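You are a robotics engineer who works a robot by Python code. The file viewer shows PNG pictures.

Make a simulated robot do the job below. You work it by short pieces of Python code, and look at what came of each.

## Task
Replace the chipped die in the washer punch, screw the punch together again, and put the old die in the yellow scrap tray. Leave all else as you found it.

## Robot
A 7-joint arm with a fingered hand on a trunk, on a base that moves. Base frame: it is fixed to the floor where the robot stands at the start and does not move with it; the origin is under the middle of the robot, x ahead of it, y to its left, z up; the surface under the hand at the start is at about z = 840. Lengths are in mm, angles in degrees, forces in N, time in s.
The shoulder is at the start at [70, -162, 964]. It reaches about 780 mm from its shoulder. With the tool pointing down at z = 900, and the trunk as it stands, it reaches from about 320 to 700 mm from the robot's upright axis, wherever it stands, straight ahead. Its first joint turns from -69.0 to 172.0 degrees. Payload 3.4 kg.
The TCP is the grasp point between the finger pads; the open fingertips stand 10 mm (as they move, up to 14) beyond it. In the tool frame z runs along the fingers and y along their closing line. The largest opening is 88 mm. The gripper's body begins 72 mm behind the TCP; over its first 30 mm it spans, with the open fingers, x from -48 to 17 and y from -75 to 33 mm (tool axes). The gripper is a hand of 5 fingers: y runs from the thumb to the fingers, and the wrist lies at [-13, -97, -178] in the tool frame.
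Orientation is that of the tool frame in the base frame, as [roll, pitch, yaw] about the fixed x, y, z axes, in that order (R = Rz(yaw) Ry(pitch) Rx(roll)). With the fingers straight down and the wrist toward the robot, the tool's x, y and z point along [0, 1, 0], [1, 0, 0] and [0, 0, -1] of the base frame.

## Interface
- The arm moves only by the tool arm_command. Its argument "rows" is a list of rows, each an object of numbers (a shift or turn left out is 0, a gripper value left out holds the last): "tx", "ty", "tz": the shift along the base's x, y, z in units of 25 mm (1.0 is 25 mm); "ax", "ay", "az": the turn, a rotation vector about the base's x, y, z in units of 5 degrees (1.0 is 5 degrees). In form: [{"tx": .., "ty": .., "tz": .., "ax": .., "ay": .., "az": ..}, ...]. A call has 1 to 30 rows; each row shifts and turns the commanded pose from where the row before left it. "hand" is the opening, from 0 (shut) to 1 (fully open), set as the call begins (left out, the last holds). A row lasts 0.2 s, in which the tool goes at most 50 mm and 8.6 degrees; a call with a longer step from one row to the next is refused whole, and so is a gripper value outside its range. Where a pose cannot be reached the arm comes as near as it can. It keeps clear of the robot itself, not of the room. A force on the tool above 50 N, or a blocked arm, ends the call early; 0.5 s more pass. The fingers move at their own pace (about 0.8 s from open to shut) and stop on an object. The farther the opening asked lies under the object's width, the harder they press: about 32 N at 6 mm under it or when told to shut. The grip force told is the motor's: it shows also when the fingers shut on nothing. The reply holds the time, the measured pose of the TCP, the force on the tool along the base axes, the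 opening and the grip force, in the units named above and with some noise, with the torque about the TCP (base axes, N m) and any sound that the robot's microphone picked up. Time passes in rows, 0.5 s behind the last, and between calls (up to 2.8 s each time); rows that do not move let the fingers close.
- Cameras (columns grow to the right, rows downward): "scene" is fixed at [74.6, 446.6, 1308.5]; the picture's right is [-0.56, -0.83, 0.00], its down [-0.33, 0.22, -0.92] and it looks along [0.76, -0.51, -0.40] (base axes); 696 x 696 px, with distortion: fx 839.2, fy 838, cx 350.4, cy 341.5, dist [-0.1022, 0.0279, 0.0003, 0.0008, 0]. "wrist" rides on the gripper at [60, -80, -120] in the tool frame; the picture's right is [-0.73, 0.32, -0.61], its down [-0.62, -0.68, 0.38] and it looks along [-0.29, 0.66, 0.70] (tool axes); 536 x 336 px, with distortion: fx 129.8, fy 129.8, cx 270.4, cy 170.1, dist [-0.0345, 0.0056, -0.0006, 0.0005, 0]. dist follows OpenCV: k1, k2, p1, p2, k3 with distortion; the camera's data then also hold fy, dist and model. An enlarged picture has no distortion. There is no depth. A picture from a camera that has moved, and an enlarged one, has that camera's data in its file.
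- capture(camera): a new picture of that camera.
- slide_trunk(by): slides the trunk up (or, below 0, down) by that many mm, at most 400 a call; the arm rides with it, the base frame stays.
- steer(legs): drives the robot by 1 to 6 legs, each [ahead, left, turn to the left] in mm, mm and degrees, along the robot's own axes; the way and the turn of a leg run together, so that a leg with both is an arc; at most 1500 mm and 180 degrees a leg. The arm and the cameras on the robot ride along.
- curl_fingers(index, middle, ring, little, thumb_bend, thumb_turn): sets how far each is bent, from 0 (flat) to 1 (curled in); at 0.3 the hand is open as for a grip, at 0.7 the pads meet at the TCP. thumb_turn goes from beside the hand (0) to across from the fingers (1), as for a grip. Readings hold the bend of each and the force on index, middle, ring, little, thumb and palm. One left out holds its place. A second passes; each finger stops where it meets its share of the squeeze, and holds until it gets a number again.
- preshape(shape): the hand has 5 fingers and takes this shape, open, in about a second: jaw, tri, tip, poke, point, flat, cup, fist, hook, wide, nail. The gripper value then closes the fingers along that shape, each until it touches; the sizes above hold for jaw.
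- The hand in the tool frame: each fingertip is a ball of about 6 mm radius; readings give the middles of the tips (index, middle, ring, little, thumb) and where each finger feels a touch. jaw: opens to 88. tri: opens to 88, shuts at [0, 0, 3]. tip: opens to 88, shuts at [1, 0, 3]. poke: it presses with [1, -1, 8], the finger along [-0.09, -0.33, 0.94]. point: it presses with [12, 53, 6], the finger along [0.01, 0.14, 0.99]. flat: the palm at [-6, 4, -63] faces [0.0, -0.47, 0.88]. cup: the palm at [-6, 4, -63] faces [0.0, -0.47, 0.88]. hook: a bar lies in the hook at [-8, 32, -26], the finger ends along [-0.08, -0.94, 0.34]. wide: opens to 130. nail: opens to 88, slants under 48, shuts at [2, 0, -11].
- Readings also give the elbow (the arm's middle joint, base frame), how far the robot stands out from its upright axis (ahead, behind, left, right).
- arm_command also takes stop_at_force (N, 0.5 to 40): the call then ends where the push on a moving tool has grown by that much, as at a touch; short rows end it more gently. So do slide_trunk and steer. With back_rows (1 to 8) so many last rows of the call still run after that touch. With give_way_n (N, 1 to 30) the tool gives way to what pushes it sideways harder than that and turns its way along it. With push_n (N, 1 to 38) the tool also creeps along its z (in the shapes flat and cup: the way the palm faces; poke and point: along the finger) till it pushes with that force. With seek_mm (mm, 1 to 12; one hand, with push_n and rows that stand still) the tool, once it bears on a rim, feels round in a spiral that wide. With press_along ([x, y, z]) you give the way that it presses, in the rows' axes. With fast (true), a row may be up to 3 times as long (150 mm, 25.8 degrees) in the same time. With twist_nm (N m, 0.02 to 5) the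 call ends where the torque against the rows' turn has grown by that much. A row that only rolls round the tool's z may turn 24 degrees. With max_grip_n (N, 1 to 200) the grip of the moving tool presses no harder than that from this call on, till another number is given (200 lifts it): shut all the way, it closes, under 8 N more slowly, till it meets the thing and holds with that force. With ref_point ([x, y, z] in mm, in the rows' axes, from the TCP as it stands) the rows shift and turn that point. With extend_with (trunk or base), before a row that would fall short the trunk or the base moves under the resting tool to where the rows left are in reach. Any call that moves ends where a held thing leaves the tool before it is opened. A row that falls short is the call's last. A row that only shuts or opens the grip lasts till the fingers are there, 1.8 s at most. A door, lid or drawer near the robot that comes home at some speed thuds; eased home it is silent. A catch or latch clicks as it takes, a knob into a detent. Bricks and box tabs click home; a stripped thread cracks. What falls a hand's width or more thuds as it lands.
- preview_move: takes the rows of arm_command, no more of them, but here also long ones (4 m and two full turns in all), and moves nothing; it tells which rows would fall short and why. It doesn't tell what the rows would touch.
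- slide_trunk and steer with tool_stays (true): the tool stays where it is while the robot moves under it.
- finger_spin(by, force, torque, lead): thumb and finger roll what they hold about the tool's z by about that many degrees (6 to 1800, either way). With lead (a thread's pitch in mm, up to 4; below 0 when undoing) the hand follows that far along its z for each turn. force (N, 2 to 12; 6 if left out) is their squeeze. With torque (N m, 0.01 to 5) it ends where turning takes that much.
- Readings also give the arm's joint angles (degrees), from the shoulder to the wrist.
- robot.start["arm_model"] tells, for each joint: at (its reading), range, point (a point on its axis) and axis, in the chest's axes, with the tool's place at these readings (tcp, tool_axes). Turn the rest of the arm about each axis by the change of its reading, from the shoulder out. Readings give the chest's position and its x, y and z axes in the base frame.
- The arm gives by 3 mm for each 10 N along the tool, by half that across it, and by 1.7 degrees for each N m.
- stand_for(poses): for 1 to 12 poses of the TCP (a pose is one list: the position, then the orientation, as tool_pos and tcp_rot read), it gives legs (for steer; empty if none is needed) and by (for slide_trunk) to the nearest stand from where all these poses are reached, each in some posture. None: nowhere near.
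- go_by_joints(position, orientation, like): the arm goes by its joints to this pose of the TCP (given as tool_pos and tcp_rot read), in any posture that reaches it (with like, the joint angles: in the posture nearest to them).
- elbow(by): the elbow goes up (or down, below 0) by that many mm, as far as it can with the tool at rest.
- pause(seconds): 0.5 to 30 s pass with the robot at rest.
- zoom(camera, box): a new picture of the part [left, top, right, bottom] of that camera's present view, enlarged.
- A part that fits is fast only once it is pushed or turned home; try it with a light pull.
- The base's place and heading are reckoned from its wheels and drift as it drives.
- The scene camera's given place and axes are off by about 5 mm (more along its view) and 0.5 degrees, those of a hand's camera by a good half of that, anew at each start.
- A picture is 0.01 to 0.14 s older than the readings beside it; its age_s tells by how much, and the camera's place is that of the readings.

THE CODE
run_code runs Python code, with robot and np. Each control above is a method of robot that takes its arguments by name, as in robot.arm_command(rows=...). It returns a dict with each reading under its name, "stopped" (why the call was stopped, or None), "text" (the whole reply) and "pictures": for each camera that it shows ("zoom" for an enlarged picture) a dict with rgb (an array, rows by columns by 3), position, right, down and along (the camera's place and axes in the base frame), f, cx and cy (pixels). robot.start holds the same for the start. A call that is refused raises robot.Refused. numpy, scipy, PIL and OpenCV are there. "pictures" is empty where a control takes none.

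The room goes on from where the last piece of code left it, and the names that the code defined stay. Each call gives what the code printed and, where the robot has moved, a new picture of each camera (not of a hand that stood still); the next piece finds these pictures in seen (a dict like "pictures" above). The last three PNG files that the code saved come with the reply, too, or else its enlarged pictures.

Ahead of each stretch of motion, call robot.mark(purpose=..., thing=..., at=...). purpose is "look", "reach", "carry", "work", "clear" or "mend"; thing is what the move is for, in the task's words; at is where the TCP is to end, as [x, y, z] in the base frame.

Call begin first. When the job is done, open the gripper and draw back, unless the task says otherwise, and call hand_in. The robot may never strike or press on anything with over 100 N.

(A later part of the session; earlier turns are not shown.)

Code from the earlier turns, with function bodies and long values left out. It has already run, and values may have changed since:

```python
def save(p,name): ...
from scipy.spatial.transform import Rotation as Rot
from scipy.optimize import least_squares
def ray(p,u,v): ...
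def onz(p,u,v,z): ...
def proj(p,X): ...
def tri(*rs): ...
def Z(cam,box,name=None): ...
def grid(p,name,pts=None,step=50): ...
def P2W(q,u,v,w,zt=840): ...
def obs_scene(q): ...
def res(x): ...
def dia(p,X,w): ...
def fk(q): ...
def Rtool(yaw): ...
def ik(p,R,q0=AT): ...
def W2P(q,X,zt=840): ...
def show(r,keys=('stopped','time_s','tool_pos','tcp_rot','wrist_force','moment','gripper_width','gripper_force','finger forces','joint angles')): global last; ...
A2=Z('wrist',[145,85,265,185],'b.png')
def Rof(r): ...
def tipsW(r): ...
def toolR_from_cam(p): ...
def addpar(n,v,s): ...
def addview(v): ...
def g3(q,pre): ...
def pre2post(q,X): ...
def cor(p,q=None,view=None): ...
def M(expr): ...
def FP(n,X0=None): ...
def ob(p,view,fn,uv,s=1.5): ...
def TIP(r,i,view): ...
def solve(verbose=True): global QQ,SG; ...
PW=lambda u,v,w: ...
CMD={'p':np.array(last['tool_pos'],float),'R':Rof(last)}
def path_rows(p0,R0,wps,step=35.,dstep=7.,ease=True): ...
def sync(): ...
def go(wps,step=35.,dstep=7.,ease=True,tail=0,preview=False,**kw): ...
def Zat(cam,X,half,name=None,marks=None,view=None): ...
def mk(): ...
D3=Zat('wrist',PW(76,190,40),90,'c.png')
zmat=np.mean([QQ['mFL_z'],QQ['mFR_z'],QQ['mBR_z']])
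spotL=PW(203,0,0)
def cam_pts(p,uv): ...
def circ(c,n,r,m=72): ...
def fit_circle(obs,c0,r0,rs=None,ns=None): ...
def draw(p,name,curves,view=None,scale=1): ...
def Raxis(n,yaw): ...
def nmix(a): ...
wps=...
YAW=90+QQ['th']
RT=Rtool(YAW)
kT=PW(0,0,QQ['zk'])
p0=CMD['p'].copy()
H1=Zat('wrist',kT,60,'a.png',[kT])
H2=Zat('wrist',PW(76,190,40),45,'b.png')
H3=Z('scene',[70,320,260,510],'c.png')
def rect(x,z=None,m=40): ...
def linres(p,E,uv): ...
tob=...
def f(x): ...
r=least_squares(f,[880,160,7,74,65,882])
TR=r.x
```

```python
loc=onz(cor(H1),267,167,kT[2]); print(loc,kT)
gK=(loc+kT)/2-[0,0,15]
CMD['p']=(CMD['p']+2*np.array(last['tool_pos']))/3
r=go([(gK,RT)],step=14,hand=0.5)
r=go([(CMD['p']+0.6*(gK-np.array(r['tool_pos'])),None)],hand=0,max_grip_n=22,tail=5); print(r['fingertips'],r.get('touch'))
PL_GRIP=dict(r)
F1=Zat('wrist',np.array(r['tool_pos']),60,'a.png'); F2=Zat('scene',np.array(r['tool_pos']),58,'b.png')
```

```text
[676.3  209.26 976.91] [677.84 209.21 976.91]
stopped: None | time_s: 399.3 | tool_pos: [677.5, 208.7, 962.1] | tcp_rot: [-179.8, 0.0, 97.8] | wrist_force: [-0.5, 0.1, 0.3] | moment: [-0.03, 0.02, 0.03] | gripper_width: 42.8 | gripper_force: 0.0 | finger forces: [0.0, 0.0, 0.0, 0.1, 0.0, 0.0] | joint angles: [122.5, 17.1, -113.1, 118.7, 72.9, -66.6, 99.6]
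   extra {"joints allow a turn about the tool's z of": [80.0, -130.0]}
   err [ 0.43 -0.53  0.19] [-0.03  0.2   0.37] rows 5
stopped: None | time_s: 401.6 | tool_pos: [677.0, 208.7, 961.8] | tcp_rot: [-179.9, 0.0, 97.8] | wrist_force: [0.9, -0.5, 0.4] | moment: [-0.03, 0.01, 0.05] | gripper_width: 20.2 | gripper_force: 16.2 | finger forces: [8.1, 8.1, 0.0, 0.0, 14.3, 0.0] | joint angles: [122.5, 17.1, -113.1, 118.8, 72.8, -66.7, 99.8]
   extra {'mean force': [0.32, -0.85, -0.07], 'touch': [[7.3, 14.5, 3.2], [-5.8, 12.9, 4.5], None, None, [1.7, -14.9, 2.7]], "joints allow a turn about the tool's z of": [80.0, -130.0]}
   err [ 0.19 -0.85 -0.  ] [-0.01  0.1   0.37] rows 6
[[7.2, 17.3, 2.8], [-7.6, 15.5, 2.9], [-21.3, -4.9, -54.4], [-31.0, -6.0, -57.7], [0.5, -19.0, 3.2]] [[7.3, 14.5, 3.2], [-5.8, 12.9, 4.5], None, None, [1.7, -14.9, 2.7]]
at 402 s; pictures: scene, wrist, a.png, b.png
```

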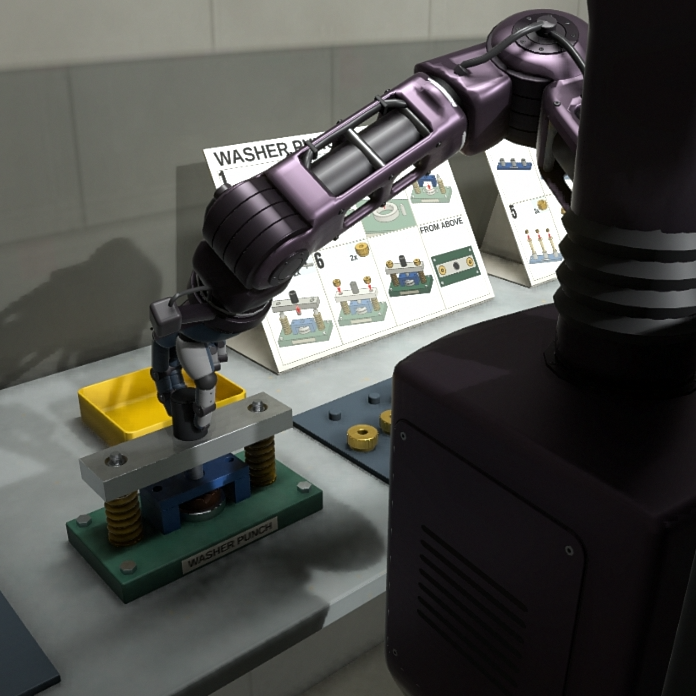

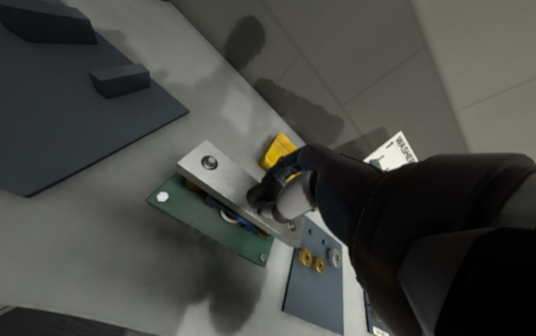

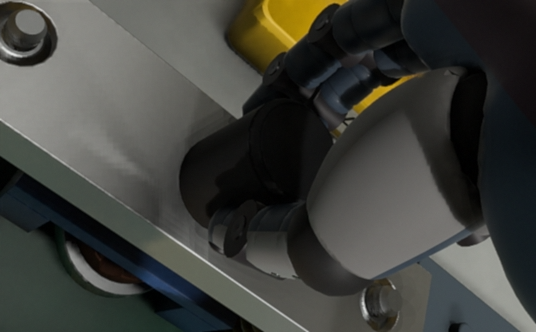

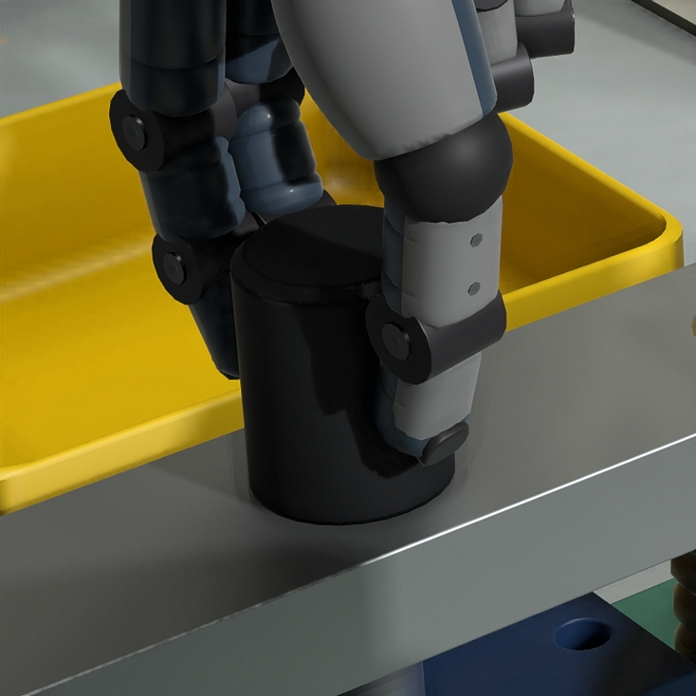

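```python
robot.mark(purpose='carry',thing='top plate',at=PW(117,160,79).tolist())
r=go([(CMD['p']+[0,0,44],None)],step=5,stop_at_force=22,tail=2); print(r['fingertips'],r.get('touch'))
F1=Z('wrist',[150,100,340,280],'a.png'); F2=Z('scene',[60,330,320,590],'b.png')
```

```text
stopped: None | time_s: 404.6 | tool_pos: [677.0, 209.5, 1004.6] | tcp_rot: [-179.8, 0.0, 97.8] | wrist_force: [-0.2, 0.1, -7.2] | moment: [-0.03, -0.01, 0.02] | gripper_width: 19.6 | gripper_force: 21.4 | finger forces: [10.6, 9.3, 0.0, 0.0, 19.0, 0.0] | joint angles: [126.5, 18.5, -108.9, 116.1, 80.6, -68.8, 93.2]
   extra {'mean force': [0.13, -0.16, -6.74], 'touch': [[6.3, 14.6, 3.3], [-6.6, 13.1, 4.6], None, None, [1.0, -15.7, 1.4]], "joints allow a turn about the tool's z of": [70.0, -130.0]}
   err [ 0.19 -0.05 -1.2 ] [-0.03  0.2   0.37] rows 14
[[7.2, 17.3, 2.8], [-7.8, 16.1, 3.4], [-21.1, -3.6, -55.4], [-31.7, -4.0, -59.5], [0.8, -18.1, 2.2]] [[6.3, 14.6, 3.3], [-6.6, 13.1, 4.6], None, None, [1.0, -15.7, 1.4]]
at 405 s; pictures: scene, wrist, a.png, b.png
```

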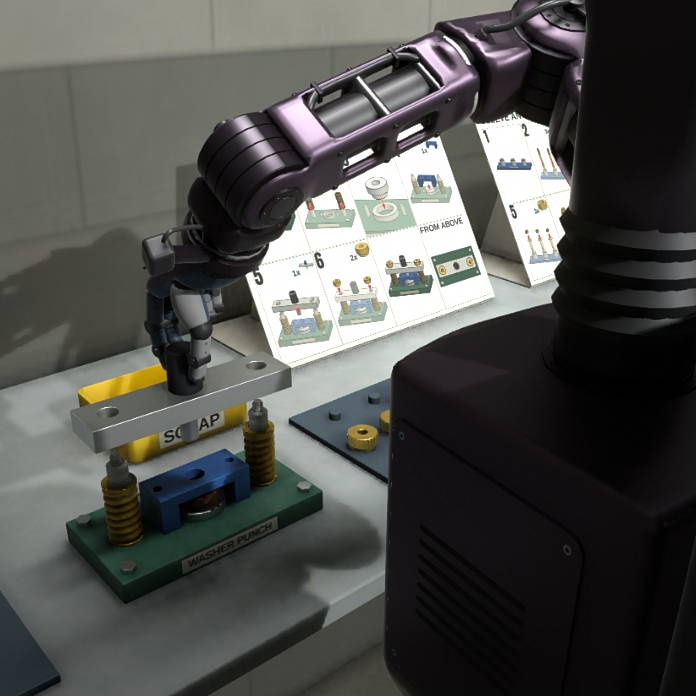

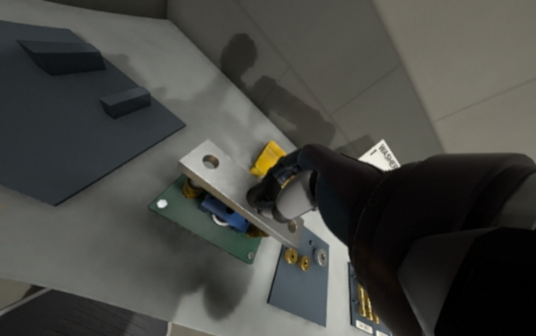

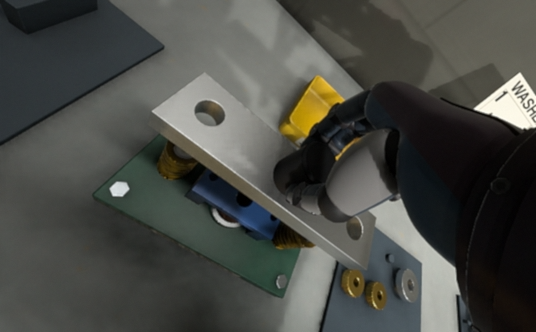

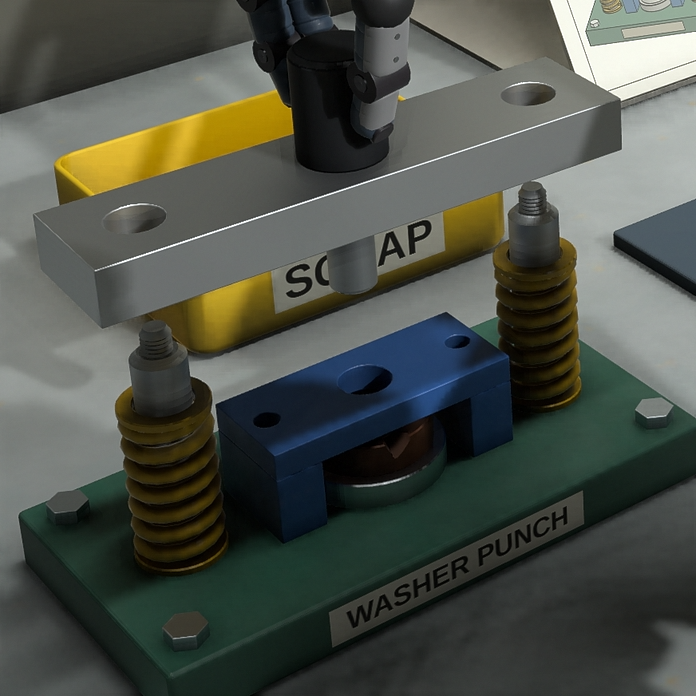

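```python
def frameR(th):
    t=np.radians(th); return np.array([[np.sin(t),np.cos(t),0],[-np.cos(t),np.sin(t),0],[0,0,1.]])
def fit_pose(obs,c0,th0,tiltsig=None,zfix=None):
    def mkR(x): return Rot.from_rotvec(np.radians([x[4],x[5],0])).as_matrix()@frameR(x[3])
    def f(x):
        R=mkR(x); out=[(proj(p,x[:3]+R@np.array(m,float))[0]-uv)/s for p,m,uv,s in obs]
        if tiltsig: out.append(x[4:6]/tiltsig)
        if zfix is not None: out.append([(x[2]-zfix)/.2])
        return np.concatenate(out)
    r=least_squares(f,np.r_[c0,th0,0,0]); sg=np.sqrt(np.diag(np.linalg.pinv(r.jac.T@r.jac)))
    print('pose',r.x,'sig',sg,'res',r.fun.round(1))
    return r.x[:3],mkR(r.x),r.x
Lp,Wp,Tp,dp=QQ['Lp'],QQ['Wp'],QQ['zp1']-QQ['zp0'],QQ['dp']
pc=cor(F2); pw=cor(F1)
c,R,x=fit_pose([(pc,(-Lp,-Wp,0),(97,270),1),(pc,(-Lp,-Wp,-Tp),(102,328),1),(pc,(-Lp,Wp,0),(33,214),1),(pc,(-Lp,Wp,-Tp),(42,273),1),(pc,(Lp,-Wp,0),(621,100),1),(pc,(Lp,-Wp,-Tp),(621,149),1),(pc,(Lp,Wp,0),(547,56),1),(pc,(-dp,0,0),(134,217),1),(pc,(dp,0,0),(528,93),1),
 (pw,(-Lp,-Wp,0),(151,111),1.5),(pw,(-Lp,Wp,0),(205,72),1.5),(pw,(-dp,0,0),(209,113),1.5),(pw,(Lp,-Wp,0),(365,268),1.5),(pw,(Lp,Wp,0),(376,213),1.5)],PW(0,0,141),7.4)
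for L in (28,30,32,34): print(L,proj(pc,c+R@[0,0,-Tp-L]))
print(c-np.array(last['tool_pos']))
for uv,u in [((154,326),-dp),((532,186),dp)]:
    for w in (104,105,106): print(uv,w,proj(pc,PW(u,0,w)))
```

```text
pose [678.09 210.1  984.04   5.96   0.25   0.91] sig [0.46 0.18 0.28 0.14 0.11 0.34] res [-1.4  0.5  1.5  0.1  0.7  0.4 -0.  -3.  -0.6 -1.9  0.9  0.1 -1.3  1.1  0.9  2.2  0.3  1.3 -0.3 -1.8 -0.8 -1.6  0.6 -1.5  1.2 -0.2 -0.   1.6]
28 [[354.15 281.  ]]
30 [[354.6  286.25]]
32 [[355.05 291.5 ]]
34 [[355.49 296.73]]
[  1.09   0.6  -20.56]
(154, 326) 104 [[154.53 329.8 ]]
(154, 326) 105 [[154.18 327.05]]
(154, 326) 106 [[153.83 324.29]]
(532, 186) 104 [[532.22 189.16]]
(532, 186) 105 [[532.1  186.64]]
(532, 186) 106 [[531.99 184.12]]
at 405 s; pictures: none, as the robot has not moved
```

```python
restP=PW(116,161,0); restP[2]=879+40
RP=Rtool(YAW+45)
robot.mark(purpose='carry',thing='top plate',at=restP.tolist())
wps=[(PW(40,70,163),Rtool(YAW+15)),(PW(100,145,140),Rtool(YAW+41)),(restP+[0,0,38],RP),(restP+[0,0,8],RP)]
r=go(wps,step=20,dstep=5,tail=2); print(r['fingertips'],r.get('touch'))
F1=Z('wrist',[150,100,340,280],'a.png'); F2=Z('scene',[70,270,310,510],'b.png')
```

```text
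stopped: None | time_s: 408.7 | tool_pos: [853.9, 114.5, 926.2] | tcp_rot: [180.0, 0.2, 142.4] | wrist_force: [-1.2, -0.7, -7.1] | moment: [-0.04, 0.03, -0.05] | gripper_width: 19.9 | gripper_force: 21.5 | finger forces: [10.7, 9.7, 0.0, 0.0, 19.0, 0.0] | joint angles: [96.2, 28.0, -98.8, 67.8, 106.9, -50.8, -16.8]
   extra {'mean force': [-0.01, 0.08, -6.98], 'touch': [[5.6, 14.5, 3.2], [-5.7, 13.1, 4.8], None, None, [0.1, -14.5, 2.2]], "joints allow a turn about the tool's z of": [120.0, -30.0]}
   err [ 1.42 -0.48 -0.8 ] [-0.12 -0.16 -0.03] rows 19
[[7.2, 17.3, 2.8], [-7.8, 16.1, 3.4], [-21.1, -3.6, -55.4], [-31.7, -4.0, -59.5], [-1.2, -18.2, 1.9]] [[5.6, 14.5, 3.2], [-5.7, 13.1, 4.8], None, None, [0.1, -14.5, 2.2]]
at 409 s; pictures: scene, wrist, a.png, b.png
```

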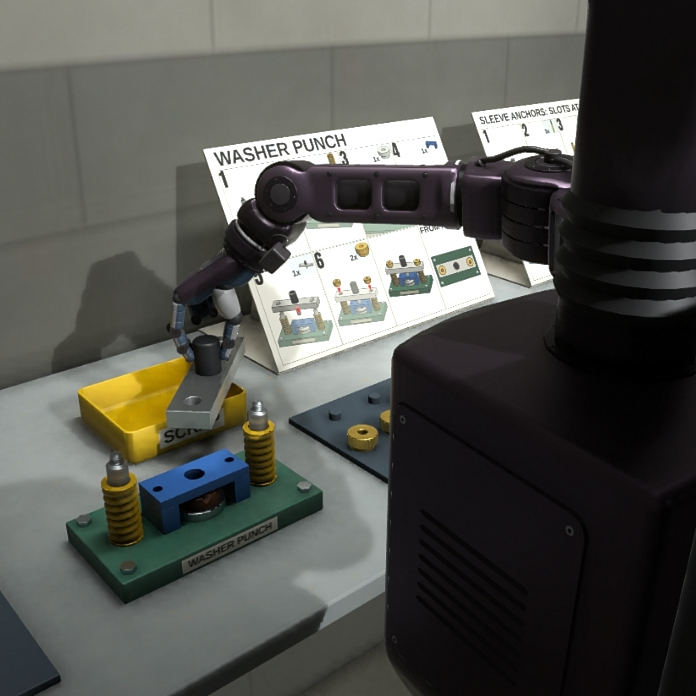

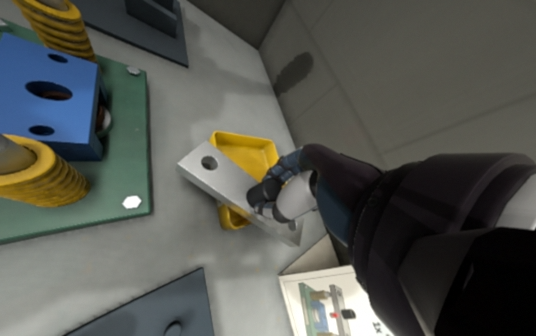

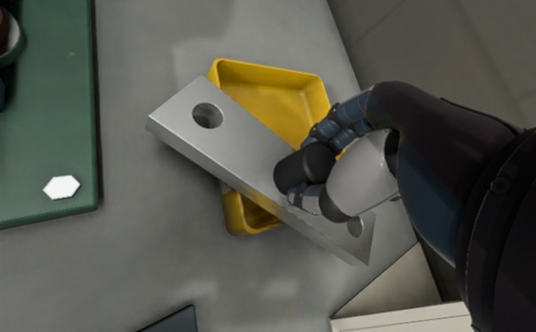

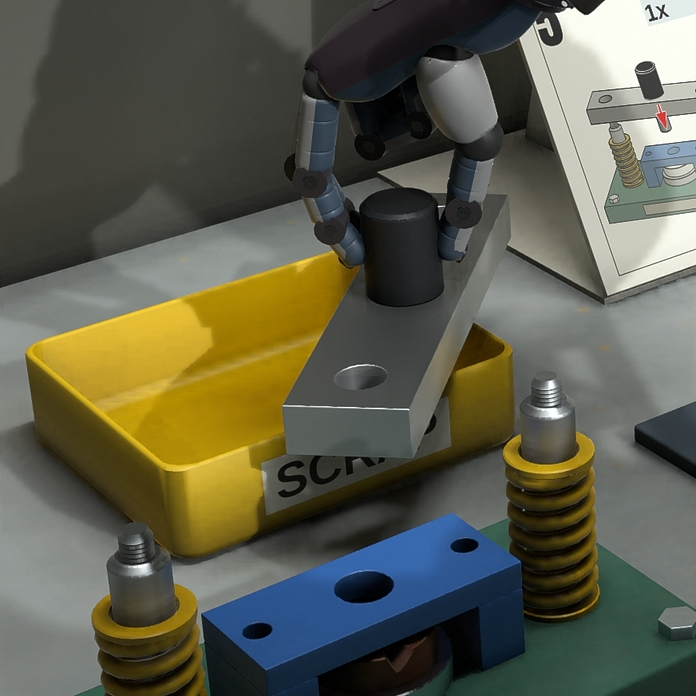

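```python
r=go([(CMD['p']-[0,0,14],None)],step=1.5,ease=False,stop_at_force=7.0); print(r.get('touch'))
F1=Z('wrist',[150,100,340,280],'a.png'); F2=Z('scene',[70,270,310,510],'b.png')
```

```text
stopped: stopped in row 8: the force on the tool changed by as much as was asked; the commanded pose now lies on the row's line, as far along as the tool got | time_s: 410.8 | tool_pos: [853.5, 114.4, 920.9] | tcp_rot: [180.0, 0.2, 142.4] | wrist_force: [-0.5, 0.2, -3.8] | moment: [0.0, 0.01, -0.04] | gripper_width: 19.9 | gripper_force: 22.6 | finger forces: [11.0, 9.4, 0.0, 0.0, 19.6, 0.0] | joint angles: [95.6, 27.9, -98.6, 67.6, 106.6, -50.5, -16.8]
   extra {'touch': [[6.3, 13.7, 3.1], [-5.4, 13.2, 5.4], None, None, [1.3, -15.0, 1.8]], "joints allow a turn about the tool's z of": [120.0, -30.0], 'stopped in row 8': "the force on the tool changed by as much as was asked; the commanded pose now lies on the row's line, as far along as the tool got"}
time_s: 410.8
tool_pos: [853.5, 114.4, 920.9]
tcp_rot: [180.0, 0.2, 142.4]
wrist_force: [-0.5, 0.2, -3.8]
moment: [0.0, 0.01, -0.04]
gripper_width: 19.9
gripper_force: 22.6
shape: tri
bend: [0.6, 0.62, 1.0, 1.0, 0.59, 1.0]
finger forces: [11.0, 9.4, 0.0, 0.0, 19.6, 0.0]
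fingertips: [[7.2, 17.3, 2.8], [-7.6, 15.4, 2.5], [-21.1, -3.6, -55.4], [-31.7, -4.0, -59.5], [0.4, -18.3, 2.4]]
touch: [[6.3, 13.7, 3.1], [-5.4, 13.2, 5.4], -, -, [1.3, -15.0, 1.8]]
joint angles: [95.6, 27.9, -98.6, 67.6, 106.6, -50.5, -16.8]
elbow: [582.3, -109.6, 1114.8]
joints allow a turn about the tool's z of: [120.0, -30.0]
trunk travel left (down, up): [-576.0, 364.0]
robot x, y, heading: [225.5, 163.0, 0.3]
stands out: [680.0, 261.0, 261.0, 352.0]
chest position: [227.7, 166.3, 1090.2]
chest axes: [[1.0, 0.0069, -0.0018], [-0.0069, 1.0, 0.0014], [0.0018, -0.0013, 1.0]]
stopped in row 8: the force on the tool changed by as much as was asked; the commanded pose now lies on the row's line, as far along as the tool got
   err [ 1.02 -0.58  7.9 ] [-0.12 -0.16 -0.03] rows 10
[[6.3, 13.7, 3.1], [-5.4, 13.2, 5.4], None, None, [1.3, -15.0, 1.8]]
at 411 s; pictures: scene, wrist, a.png, b.png
```

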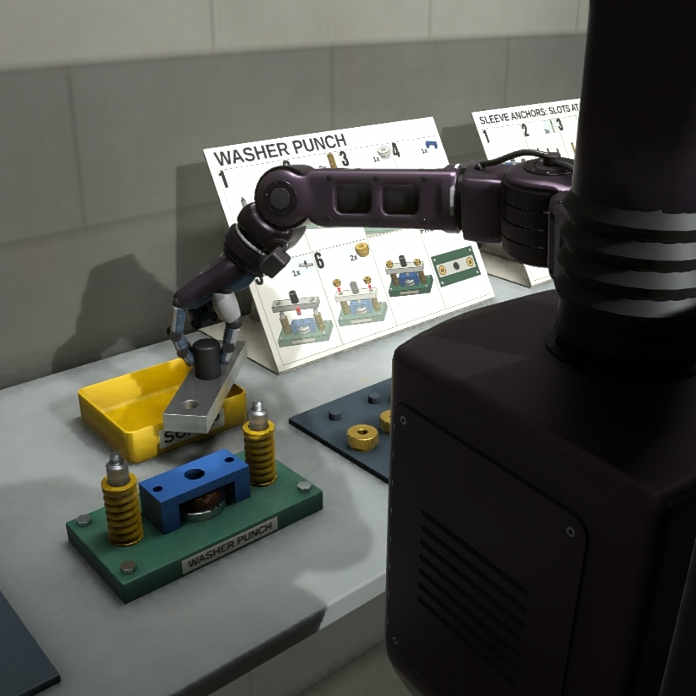

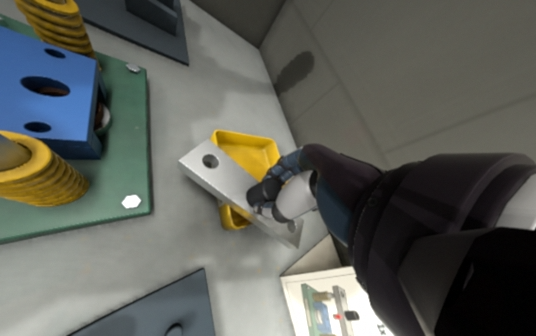

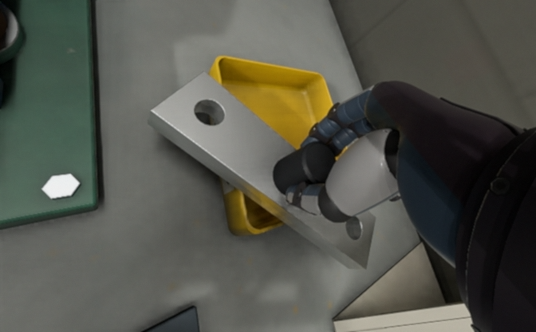

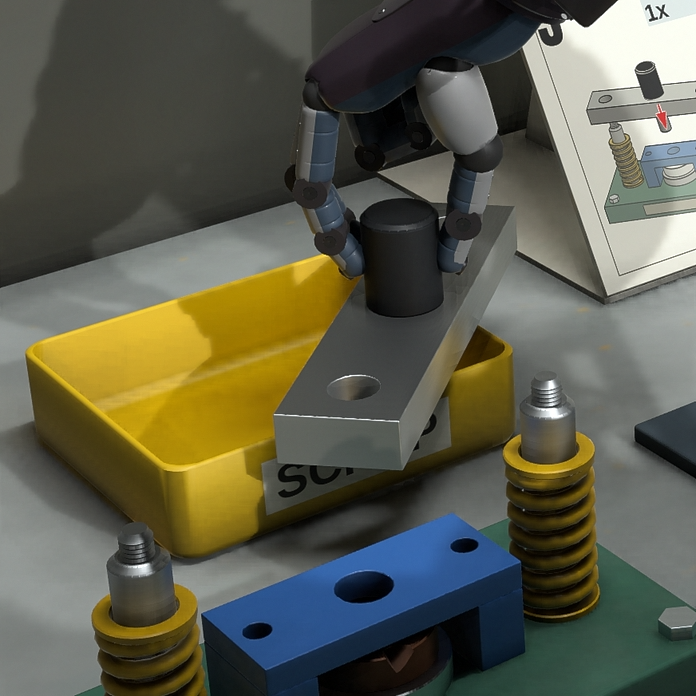

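```python
r=go([(CMD['p']-[0,0,1.5],None)],tail=2)
if r['mean force'][2]>-2.5:
    PL_SET=dict(r)
    robot.mark(purpose='clear',thing='top plate',at=(CMD['p']+[0,0,45]).tolist())
    r=go([(CMD['p'],None)],hand=0.6,tail=1)
F1=Z('wrist',[150,100,340,280],'a.png'); F2=Z('scene',[70,270,310,510],'b.png')
```

```text
stopped: None | time_s: 411.4 | tool_pos: [853.3, 114.4, 920.7] | tcp_rot: [179.8, 0.2, 142.4] | wrist_force: [1.0, 0.8, -2.0] | moment: [0.02, 0.01, 0.02] | gripper_width: 19.9 | gripper_force: 21.6 | finger forces: [11.2, 10.1, 0.0, 0.0, 19.6, 0.0] | joint angles: [95.6, 28.0, -98.6, 67.9, 106.4, -50.3, -16.6]
   extra {'mean force': [0.43, 0.3, -1.93], 'touch': [[6.0, 13.9, 3.0], [-6.7, 12.9, 4.7], None, None, [0.7, -14.7, 2.3]], "joints allow a turn about the tool's z of": [120.0, -30.0]}
   err [-0.2  0.   1.3] [ 0.16 -0.12  0.  ] rows 3
stopped: None | time_s: 413.8 | tool_pos: [853.6, 113.4, 921.9] | tcp_rot: [-179.9, 0.3, 142.5] | wrist_force: [-0.7, -0.5, -0.4] | moment: [0.0, 0.0, 0.0] | gripper_width: 53.1 | gripper_force: 0.1 | finger forces: [0.1, 0.1, 0.0, 0.0, 0.1, 0.1] | joint angles: [95.5, 28.0, -98.4, 67.7, 106.4, -50.5, -16.8]
   extra {'mean force': [0.18, 0.16, -1.38], "joints allow a turn about the tool's z of": [120.0, -30.0]}
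   err [ 0.1 -1.   2.5] [-0.14 -0.02  0.1 ] rows 2
at 414 s; pictures: scene, wrist, a.png, b.png
```

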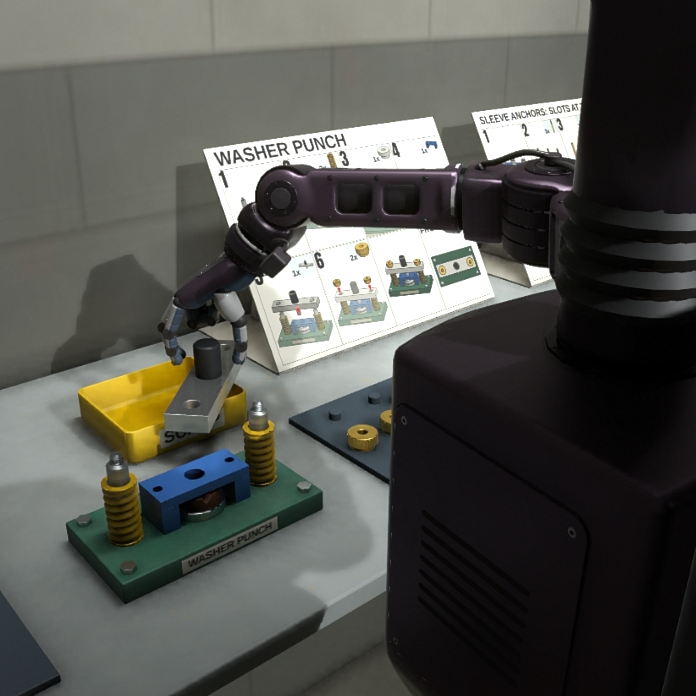

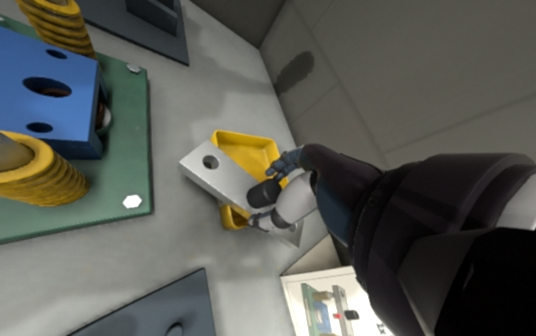

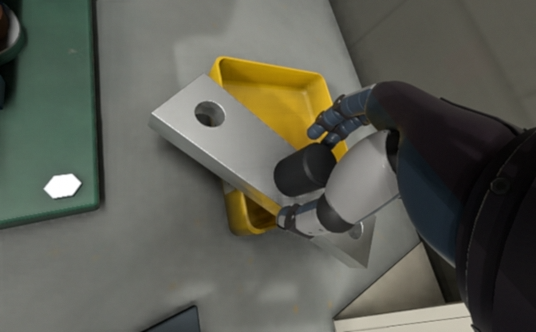

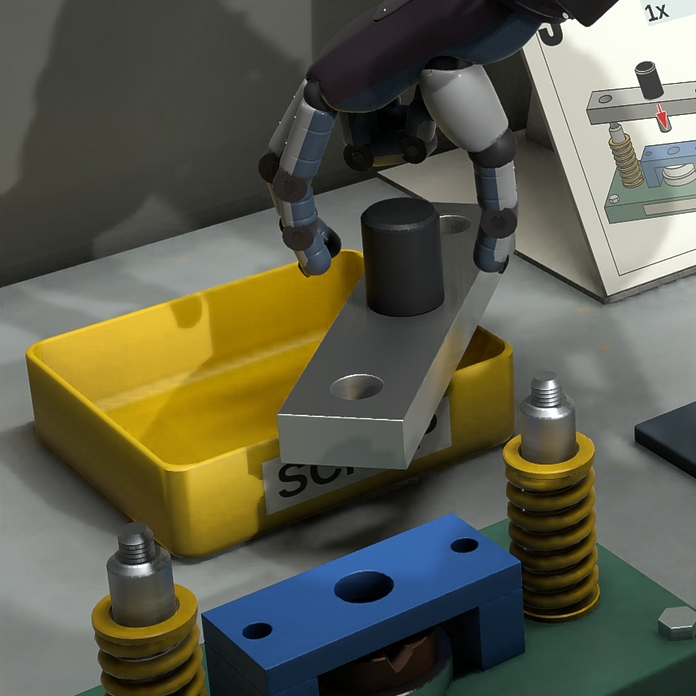

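```python
PL_REST_PICS=(F1,F2,dict(last))
sT=PW(0,0,QQ['zs'])
robot.mark(purpose='reach',thing='blue stripper bridge',at=(sT-[0,0,1.3]).tolist())
p0=CMD['p'].copy()
r=go([(p0+[0,0,40],None),(PW(70,105,135),Rtool(YAW+25)),(PW(8,20,125),Rtool(YAW+3)),(PW(0,0,100),RT),(sT+[0,0,22],RT)],step=30,hand=0.65,tail=1); stI=r
q=QQ
sm=[PW(a*q['Ls'],b*q['Ws'],q['zs']) for a in(-1,1) for b in(-1,1)]+[PW(-q['dh'],0,q['zs']),PW(q['dh'],0,q['zs']),sT]
I1=Zat('wrist',sT,75,'a.png',sm); I2=Zat('scene',sT+[0,0,5],65,'b.png',np.vstack([sm,tipsW(r)]))
```

```text
stopped: None | time_s: 416.8 | tool_pos: [677.1, 209.1, 920.4] | tcp_rot: [180.0, 0.0, 97.6] | wrist_force: [1.2, -0.9, 0.2] | moment: [0.0, -0.01, 0.02] | gripper_width: 56.0 | gripper_force: 0.0 | finger forces: [0.1, 0.0, 0.0, 0.0, 0.0, 0.1] | joint angles: [116.4, 15.6, -116.3, 120.2, 63.7, -67.0, 106.1]
   extra {"joints allow a turn about the tool's z of": [90.0, -50.0]}
   err [-0.74 -0.11  1.07] [0.   0.   0.17] rows 14
a.png [[143.4, 133.2], [202.5, 54.6], [340.3, 270.1], [366.0, 184.1], [193.7, 104.4], [340.2, 213.8], [271.5, 162.6]]
b.png [[171.6, 523.7], [53.7, 419.5], [640.5, 324.4], [514.7, 234.3], [155.9, 452.3], [537.7, 294.6], [352.6, 371.1], [200.1, 207.0], [277.4, 175.7], [457.1, -12.8], [501.9, -62.0], [467.8, 355.7]]
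at 417 s; pictures: scene, wrist, a.png, b.png
```

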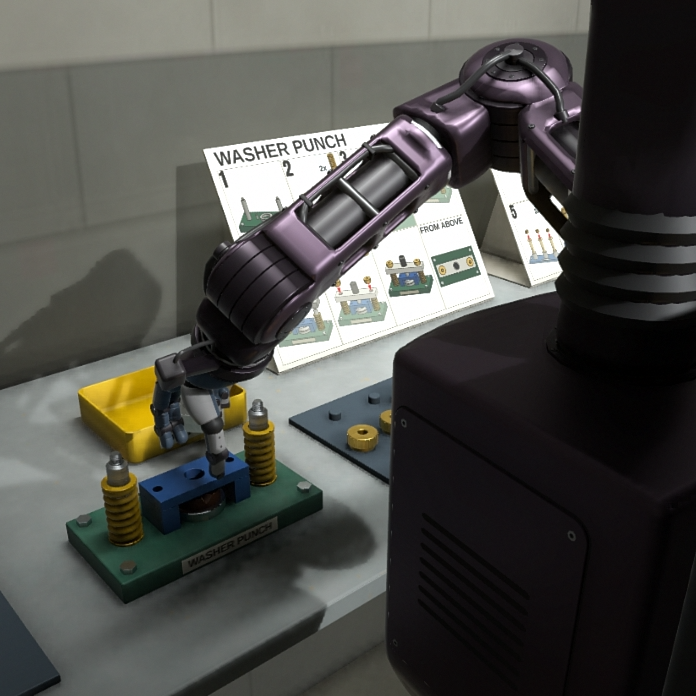

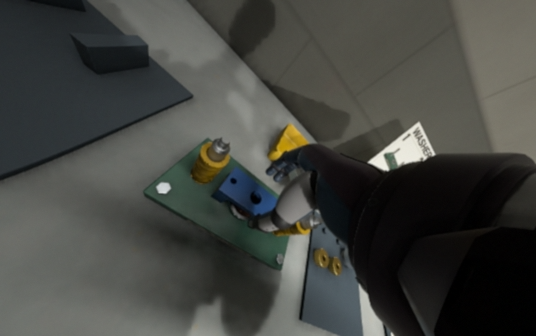

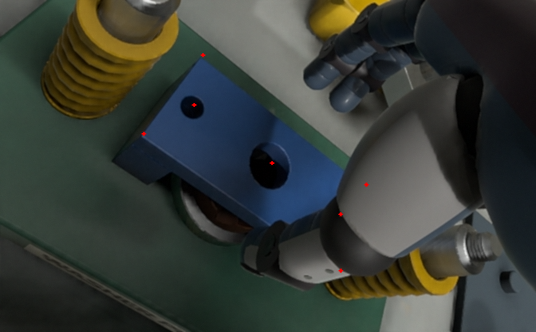

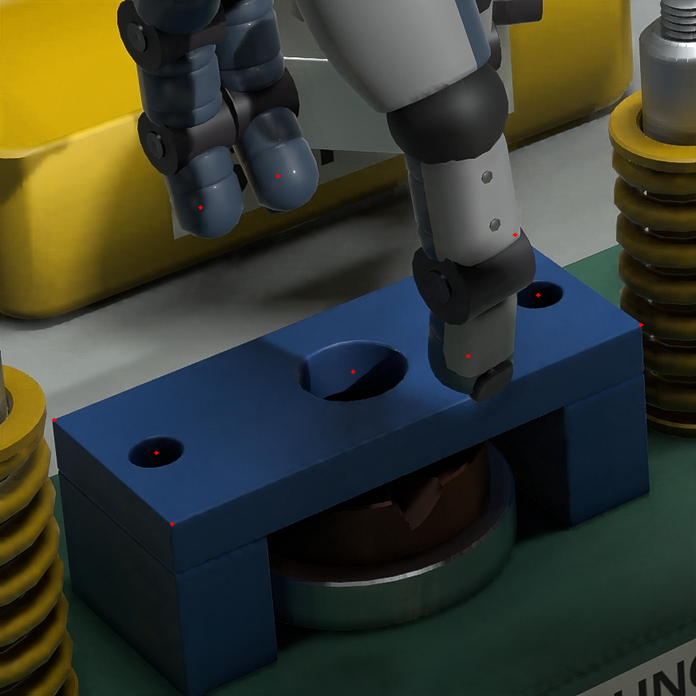

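```python
loc=onz(cor(I1),269,165,sT[2]); print(loc,sT)
gS=(loc+sT)/2-[0,0,1.5]
CMD['p']=(CMD['p']+2*np.array(last['tool_pos']))/3
r=go([(gS,RT)],step=12)
r=go([(CMD['p']+0.6*(gS-np.array(r['tool_pos'])),None)],hand=0,max_grip_n=14,tail=6); print(r['fingertips'],r.get('touch'))
ST_GRIP=dict(r)
I3=Zat('wrist',sT,75,'a.png',sm); I4=Zat('scene',sT+[0,0,5],65,'b.png',np.vstack([sm,tipsW(r)]))
```

```text
[676.26 209.53 897.33] [677.84 209.21 897.33]
stopped: None | time_s: 418.0 | tool_pos: [678.4, 209.5, 897.3] | tcp_rot: [179.9, 0.0, 97.6] | wrist_force: [-0.3, 0.2, 0.0] | moment: [0.0, 0.01, -0.03] | gripper_width: 56.0 | gripper_force: 0.0 | finger forces: [0.0, 0.1, 0.0, 0.0, 0.1, 0.0] | joint angles: [113.6, 14.5, -118.5, 120.0, 59.5, -66.6, 108.8]
   extra {"joints allow a turn about the tool's z of": [90.0, -50.0]}
   err [1.35 0.13 1.47] [ 0.01 -0.1   0.17] rows 4
stopped: None | time_s: 419.9 | tool_pos: [676.4, 209.8, 895.5] | tcp_rot: [180.0, 0.0, 97.6] | wrist_force: [1.1, 0.2, -0.1] | moment: [0.0, -0.01, 0.04] | gripper_width: 35.3 | gripper_force: 13.9 | finger forces: [6.6, 6.7, 0.0, 0.1, 12.2, 0.0] | joint angles: [113.4, 14.4, -118.6, 120.1, 59.2, -66.7, 109.1]
   extra {'mean force': [0.56, 0.31, 0.08], 'touch': [[7.0, 19.8, 2.3], [-8.1, 20.0, 3.8], None, None, [0.0, -20.4, 1.8]], "joints allow a turn about the tool's z of": [90.0, -50.0]}
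   err [0.17 0.51 0.55] [0.   0.   0.17] rows 7
[[6.5, 24.3, 3.3], [-8.3, 23.8, 3.1], [-20.8, -6.0, -51.2], [-30.1, -7.5, -55.6], [-0.1, -23.3, 2.3]] [[7.0, 19.8, 2.3], [-8.1, 20.0, 3.8], None, None, [0.0, -20.4, 1.8]]
a.png [[131.3, 127.2], [192.5, 42.3], [346.3, 284.3], [367.7, 189.2], [184.8, 96.7], [343.0, 221.4], [269.5, 163.4]]
b.png [[171.6, 523.7], [53.7, 419.5], [640.5, 324.4], [514.7, 234.3], [155.9, 452.3], [537.7, 294.6], [352.6, 371.1], [247.7, 356.1], [323.6, 326.1], [458.9, 94.9], [509.4, 57.4], [429.5, 455.5]]
at 420 s; pictures: scene, wrist, a.png, b.png
```

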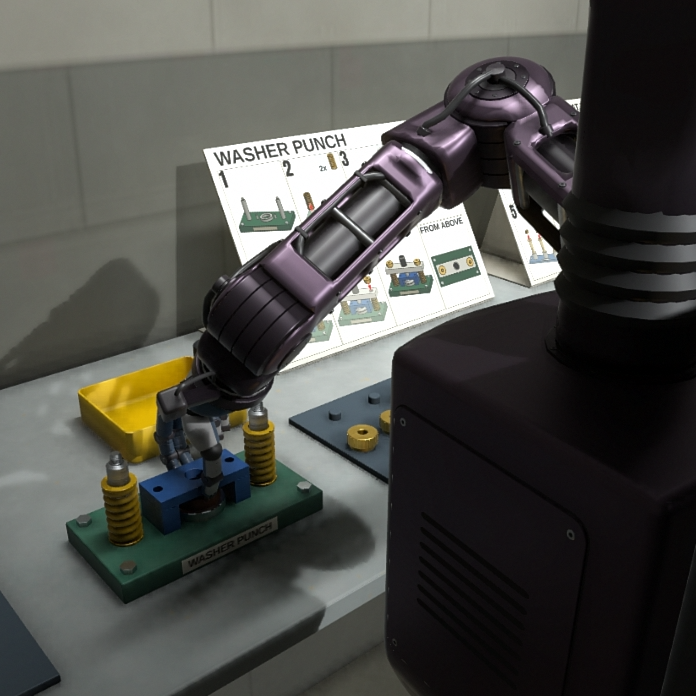

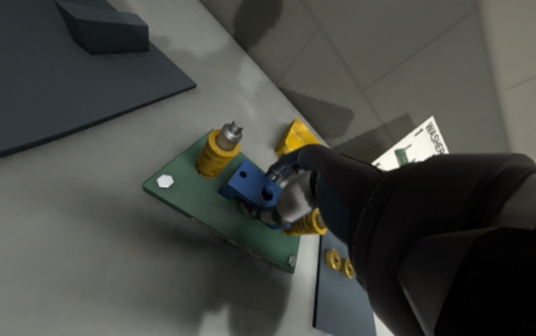

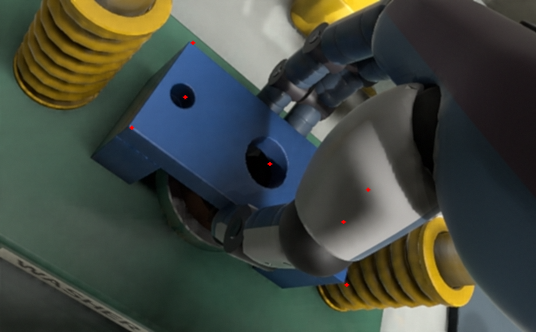

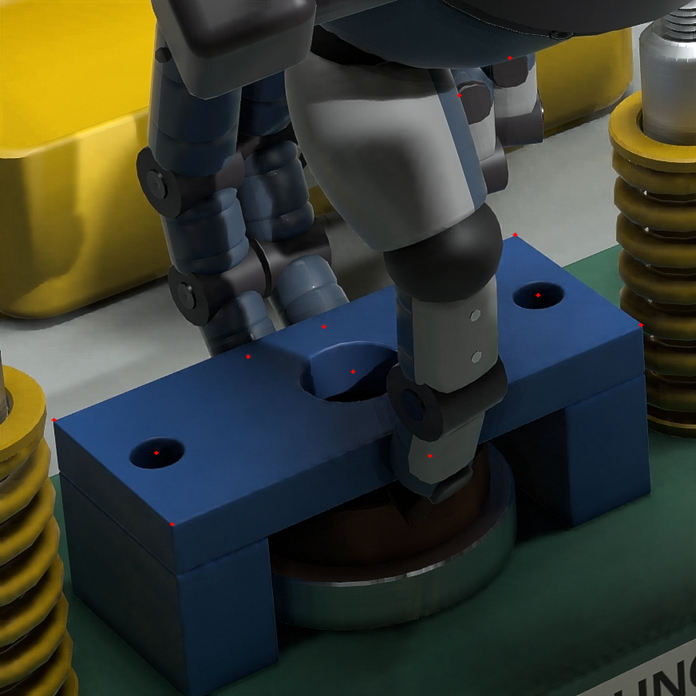

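```python
parkS=PW(300,-55,0); parkS[2]=zmat+(ST_GRIP['tool_pos'][2]-PW(0,0,QQ['Hb'])[2])
robot.mark(purpose='carry',thing='blue stripper bridge',at=parkS.tolist())
r=go([(CMD['p']+[0,0,40],None)],step=5,stop_at_force=10,tail=2); print(r['fingertips'],r.get('touch'))
ST_LIFT=dict(r)
J1=Zat('wrist',sT+[0,0,30],75,'a.png'); J2=Zat('scene',sT+[0,0,0],75,'b.png')
```

```text
stopped: None | time_s: 422.6 | tool_pos: [676.8, 210.5, 935.6] | tcp_rot: [-179.8, 0.0, 97.6] | wrist_force: [0.2, -0.5, -4.3] | moment: [0.0, -0.02, 0.04] | gripper_width: 34.0 | gripper_force: 14.1 | finger forces: [6.4, 6.3, 0.0, 0.0, 12.6, 0.1] | joint angles: [118.0, 16.2, -114.8, 120.0, 66.5, -67.4, 104.1]
   extra {'mean force': [-0.05, 0.16, -4.69], 'touch': [[7.1, 20.4, 2.9], [-7.1, 20.2, 3.3], None, None, [1.1, -20.2, 1.4]], "joints allow a turn about the tool's z of": [80.0, -50.0]}
   err [0.57 1.21 0.65] [-0.03  0.2   0.17] rows 13
[[6.5, 24.3, 3.3], [-7.5, 24.0, 3.0], [-20.9, -4.6, -55.4], [-30.7, -4.4, -59.8], [0.6, -23.7, 2.1]] [[7.1, 20.4, 2.9], [-7.1, 20.2, 3.3], None, None, [1.1, -20.2, 1.4]]
at 423 s; pictures: scene, wrist, a.png, b.png
```

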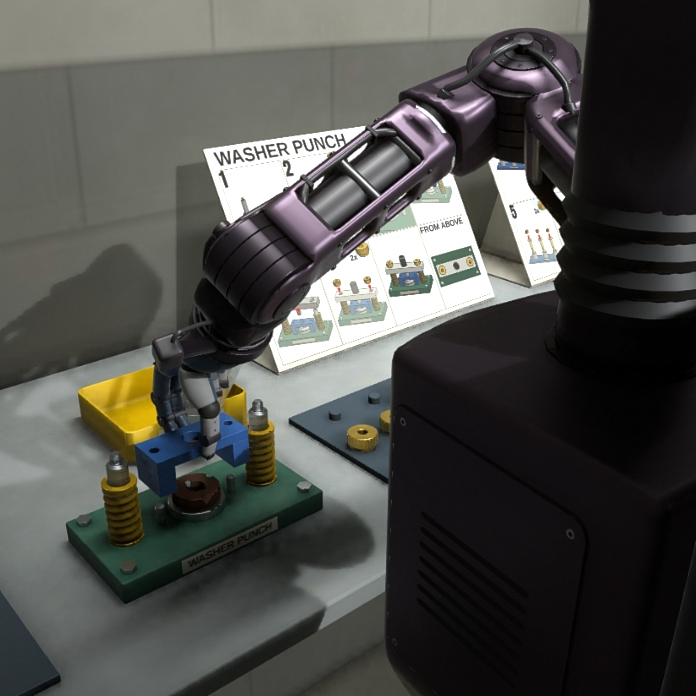

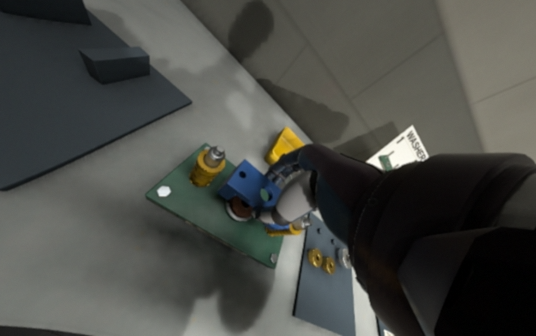

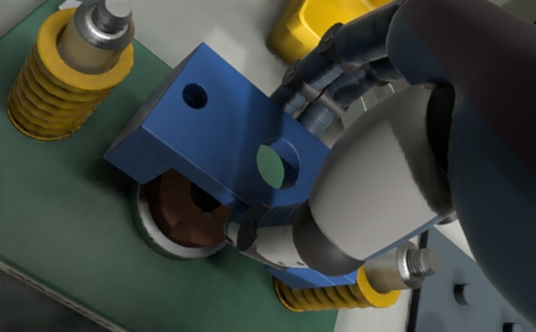

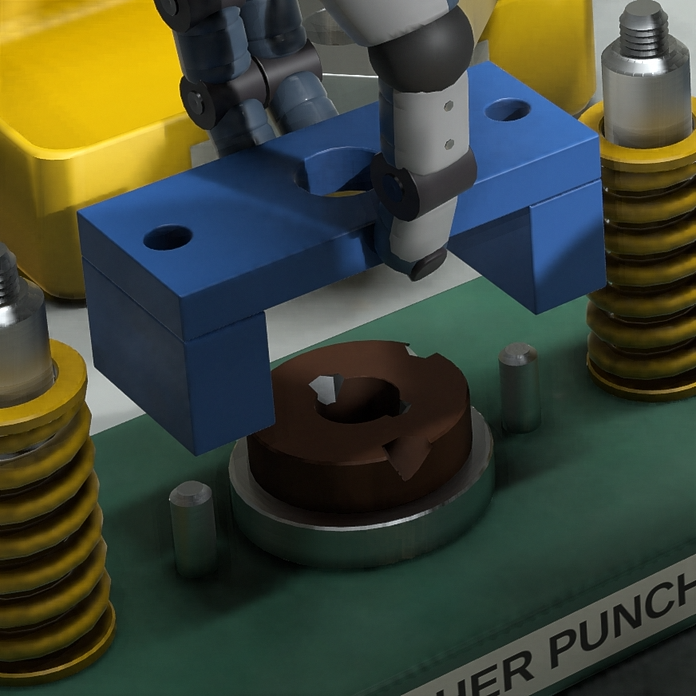

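```python
wps=[(PW(0,0,135),None),(PW(30,-8,158),None),(PW(130,-30,156),None),(PW(250,-52,110),None),(parkS+[0,0,40],None),(parkS+[0,0,6],None)]
r=go(wps,step=24,max_grip_n=17,tail=2); print(r.get('touch'))
if not r['stopped']:
    r=go([(CMD['p']-[0,0,12],None)],step=1.5,ease=False,stop_at_force=6.0); print(r.get('touch'))
K1=Zat('wrist',np.array(r['tool_pos']),75,'a.png')
```

```text
stopped: None | time_s: 428.1 | tool_pos: [663.0, -95.6, 886.9] | tcp_rot: [-179.9, 0.0, 97.6] | wrist_force: [-0.3, 1.0, -5.3] | moment: [0.0, -0.01, -0.01] | gripper_width: 31.9 | gripper_force: 16.9 | finger forces: [8.2, 7.2, 0.0, 0.1, 15.1, 0.0] | joint angles: [117.4, 79.3, -126.2, 129.3, 58.5, -54.2, 53.3]
   extra {'mean force': [-0.18, 0.05, -4.98], 'touch': [[7.2, 19.9, 3.7], [-8.0, 20.0, 3.5], None, None, [-0.6, -19.9, 2.1]], "joints allow a turn about the tool's z of": [80.0, -120.0]}
   err [ 0.93 -0.21  0.43] [-0.01  0.1   0.17] rows 25
[[7.2, 19.9, 3.7], [-8.0, 20.0, 3.5], None, None, [-0.6, -19.9, 2.1]]
stopped: stopped in row 6: the force on the tool changed by as much as was asked; the commanded pose now lies on the row's line, as far along as the tool got | time_s: 429.8 | tool_pos: [662.8, -93.5, 883.1] | tcp_rot: [-179.9, 0.0, 97.6] | wrist_force: [-0.9, -0.5, -2.4] | moment: [-0.01, 0.01, 0.04] | gripper_width: 31.9 | gripper_force: 16.8 | finger forces: [8.7, 7.4, 0.0, 0.0, 16.0, 0.0] | joint angles: [116.6, 79.1, -126.1, 129.2, 57.7, -53.8, 53.9]
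   extra {'touch': [[6.6, 20.1, 3.4], [-8.1, 20.7, 3.1], None, None, [-0.1, -19.9, 2.1]], "joints allow a turn about the tool's z of": [80.0, -120.0], 'stopped in row 6': "the force on the tool changed by as much as was asked; the commanded pose now lies on the row's line, as far along as the tool got"}
time_s: 429.8
tool_pos: [662.8, -93.5, 883.1]
tcp_rot: [-179.9, 0.0, 97.6]
wrist_force: [-0.9, -0.5, -2.4]
moment: [-0.01, 0.01, 0.04]
gripper_width: 31.9
gripper_force: 16.8
shape: tri
bend: [0.54, 0.55, 1.0, 1.0, 0.55, 1.0]
finger forces: [8.7, 7.4, 0.0, 0.0, 16.0, 0.0]
fingertips: [[6.8, 23.1, 1.7], [-8.1, 23.2, 3.2], [-20.4, -2.7, -54.4], [-30.7, -4.4, -59.8], [0.4, -24.4, 1.5]]
touch: [[6.6, 20.1, 3.4], [-8.1, 20.7, 3.1], -, -, [-0.1, -19.9, 2.1]]
joint angles: [116.6, 79.1, -126.1, 129.2, 57.7, -53.8, 53.9]
elbow: [379.8, -294.8, 1110.2]
joints allow a turn about the tool's z of: [80.0, -120.0]
trunk travel left (down, up): [-576.0, 364.0]
robot x, y, heading: [225.6, 163.0, 0.3]
stands out: [490.0, 261.0, 261.0, 532.0]
chest position: [226.2, 164.3, 1089.3]
chest axes: [[1.0, 0.0068, -0.0005], [-0.0068, 1.0, 0.0025], [0.0005, -0.0025, 1.0]]
stopped in row 6: the force on the tool changed by as much as was asked; the commanded pose now lies on the row's line, as far along as the tool got
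   err [0.73 1.89 8.63] [-0.01  0.1   0.17] rows 8
[[6.6, 20.1, 3.4], [-8.1, 20.7, 3.1], None, None, [-0.1, -19.9, 2.1]]
at 430 s; pictures: scene, wrist, a.png
```

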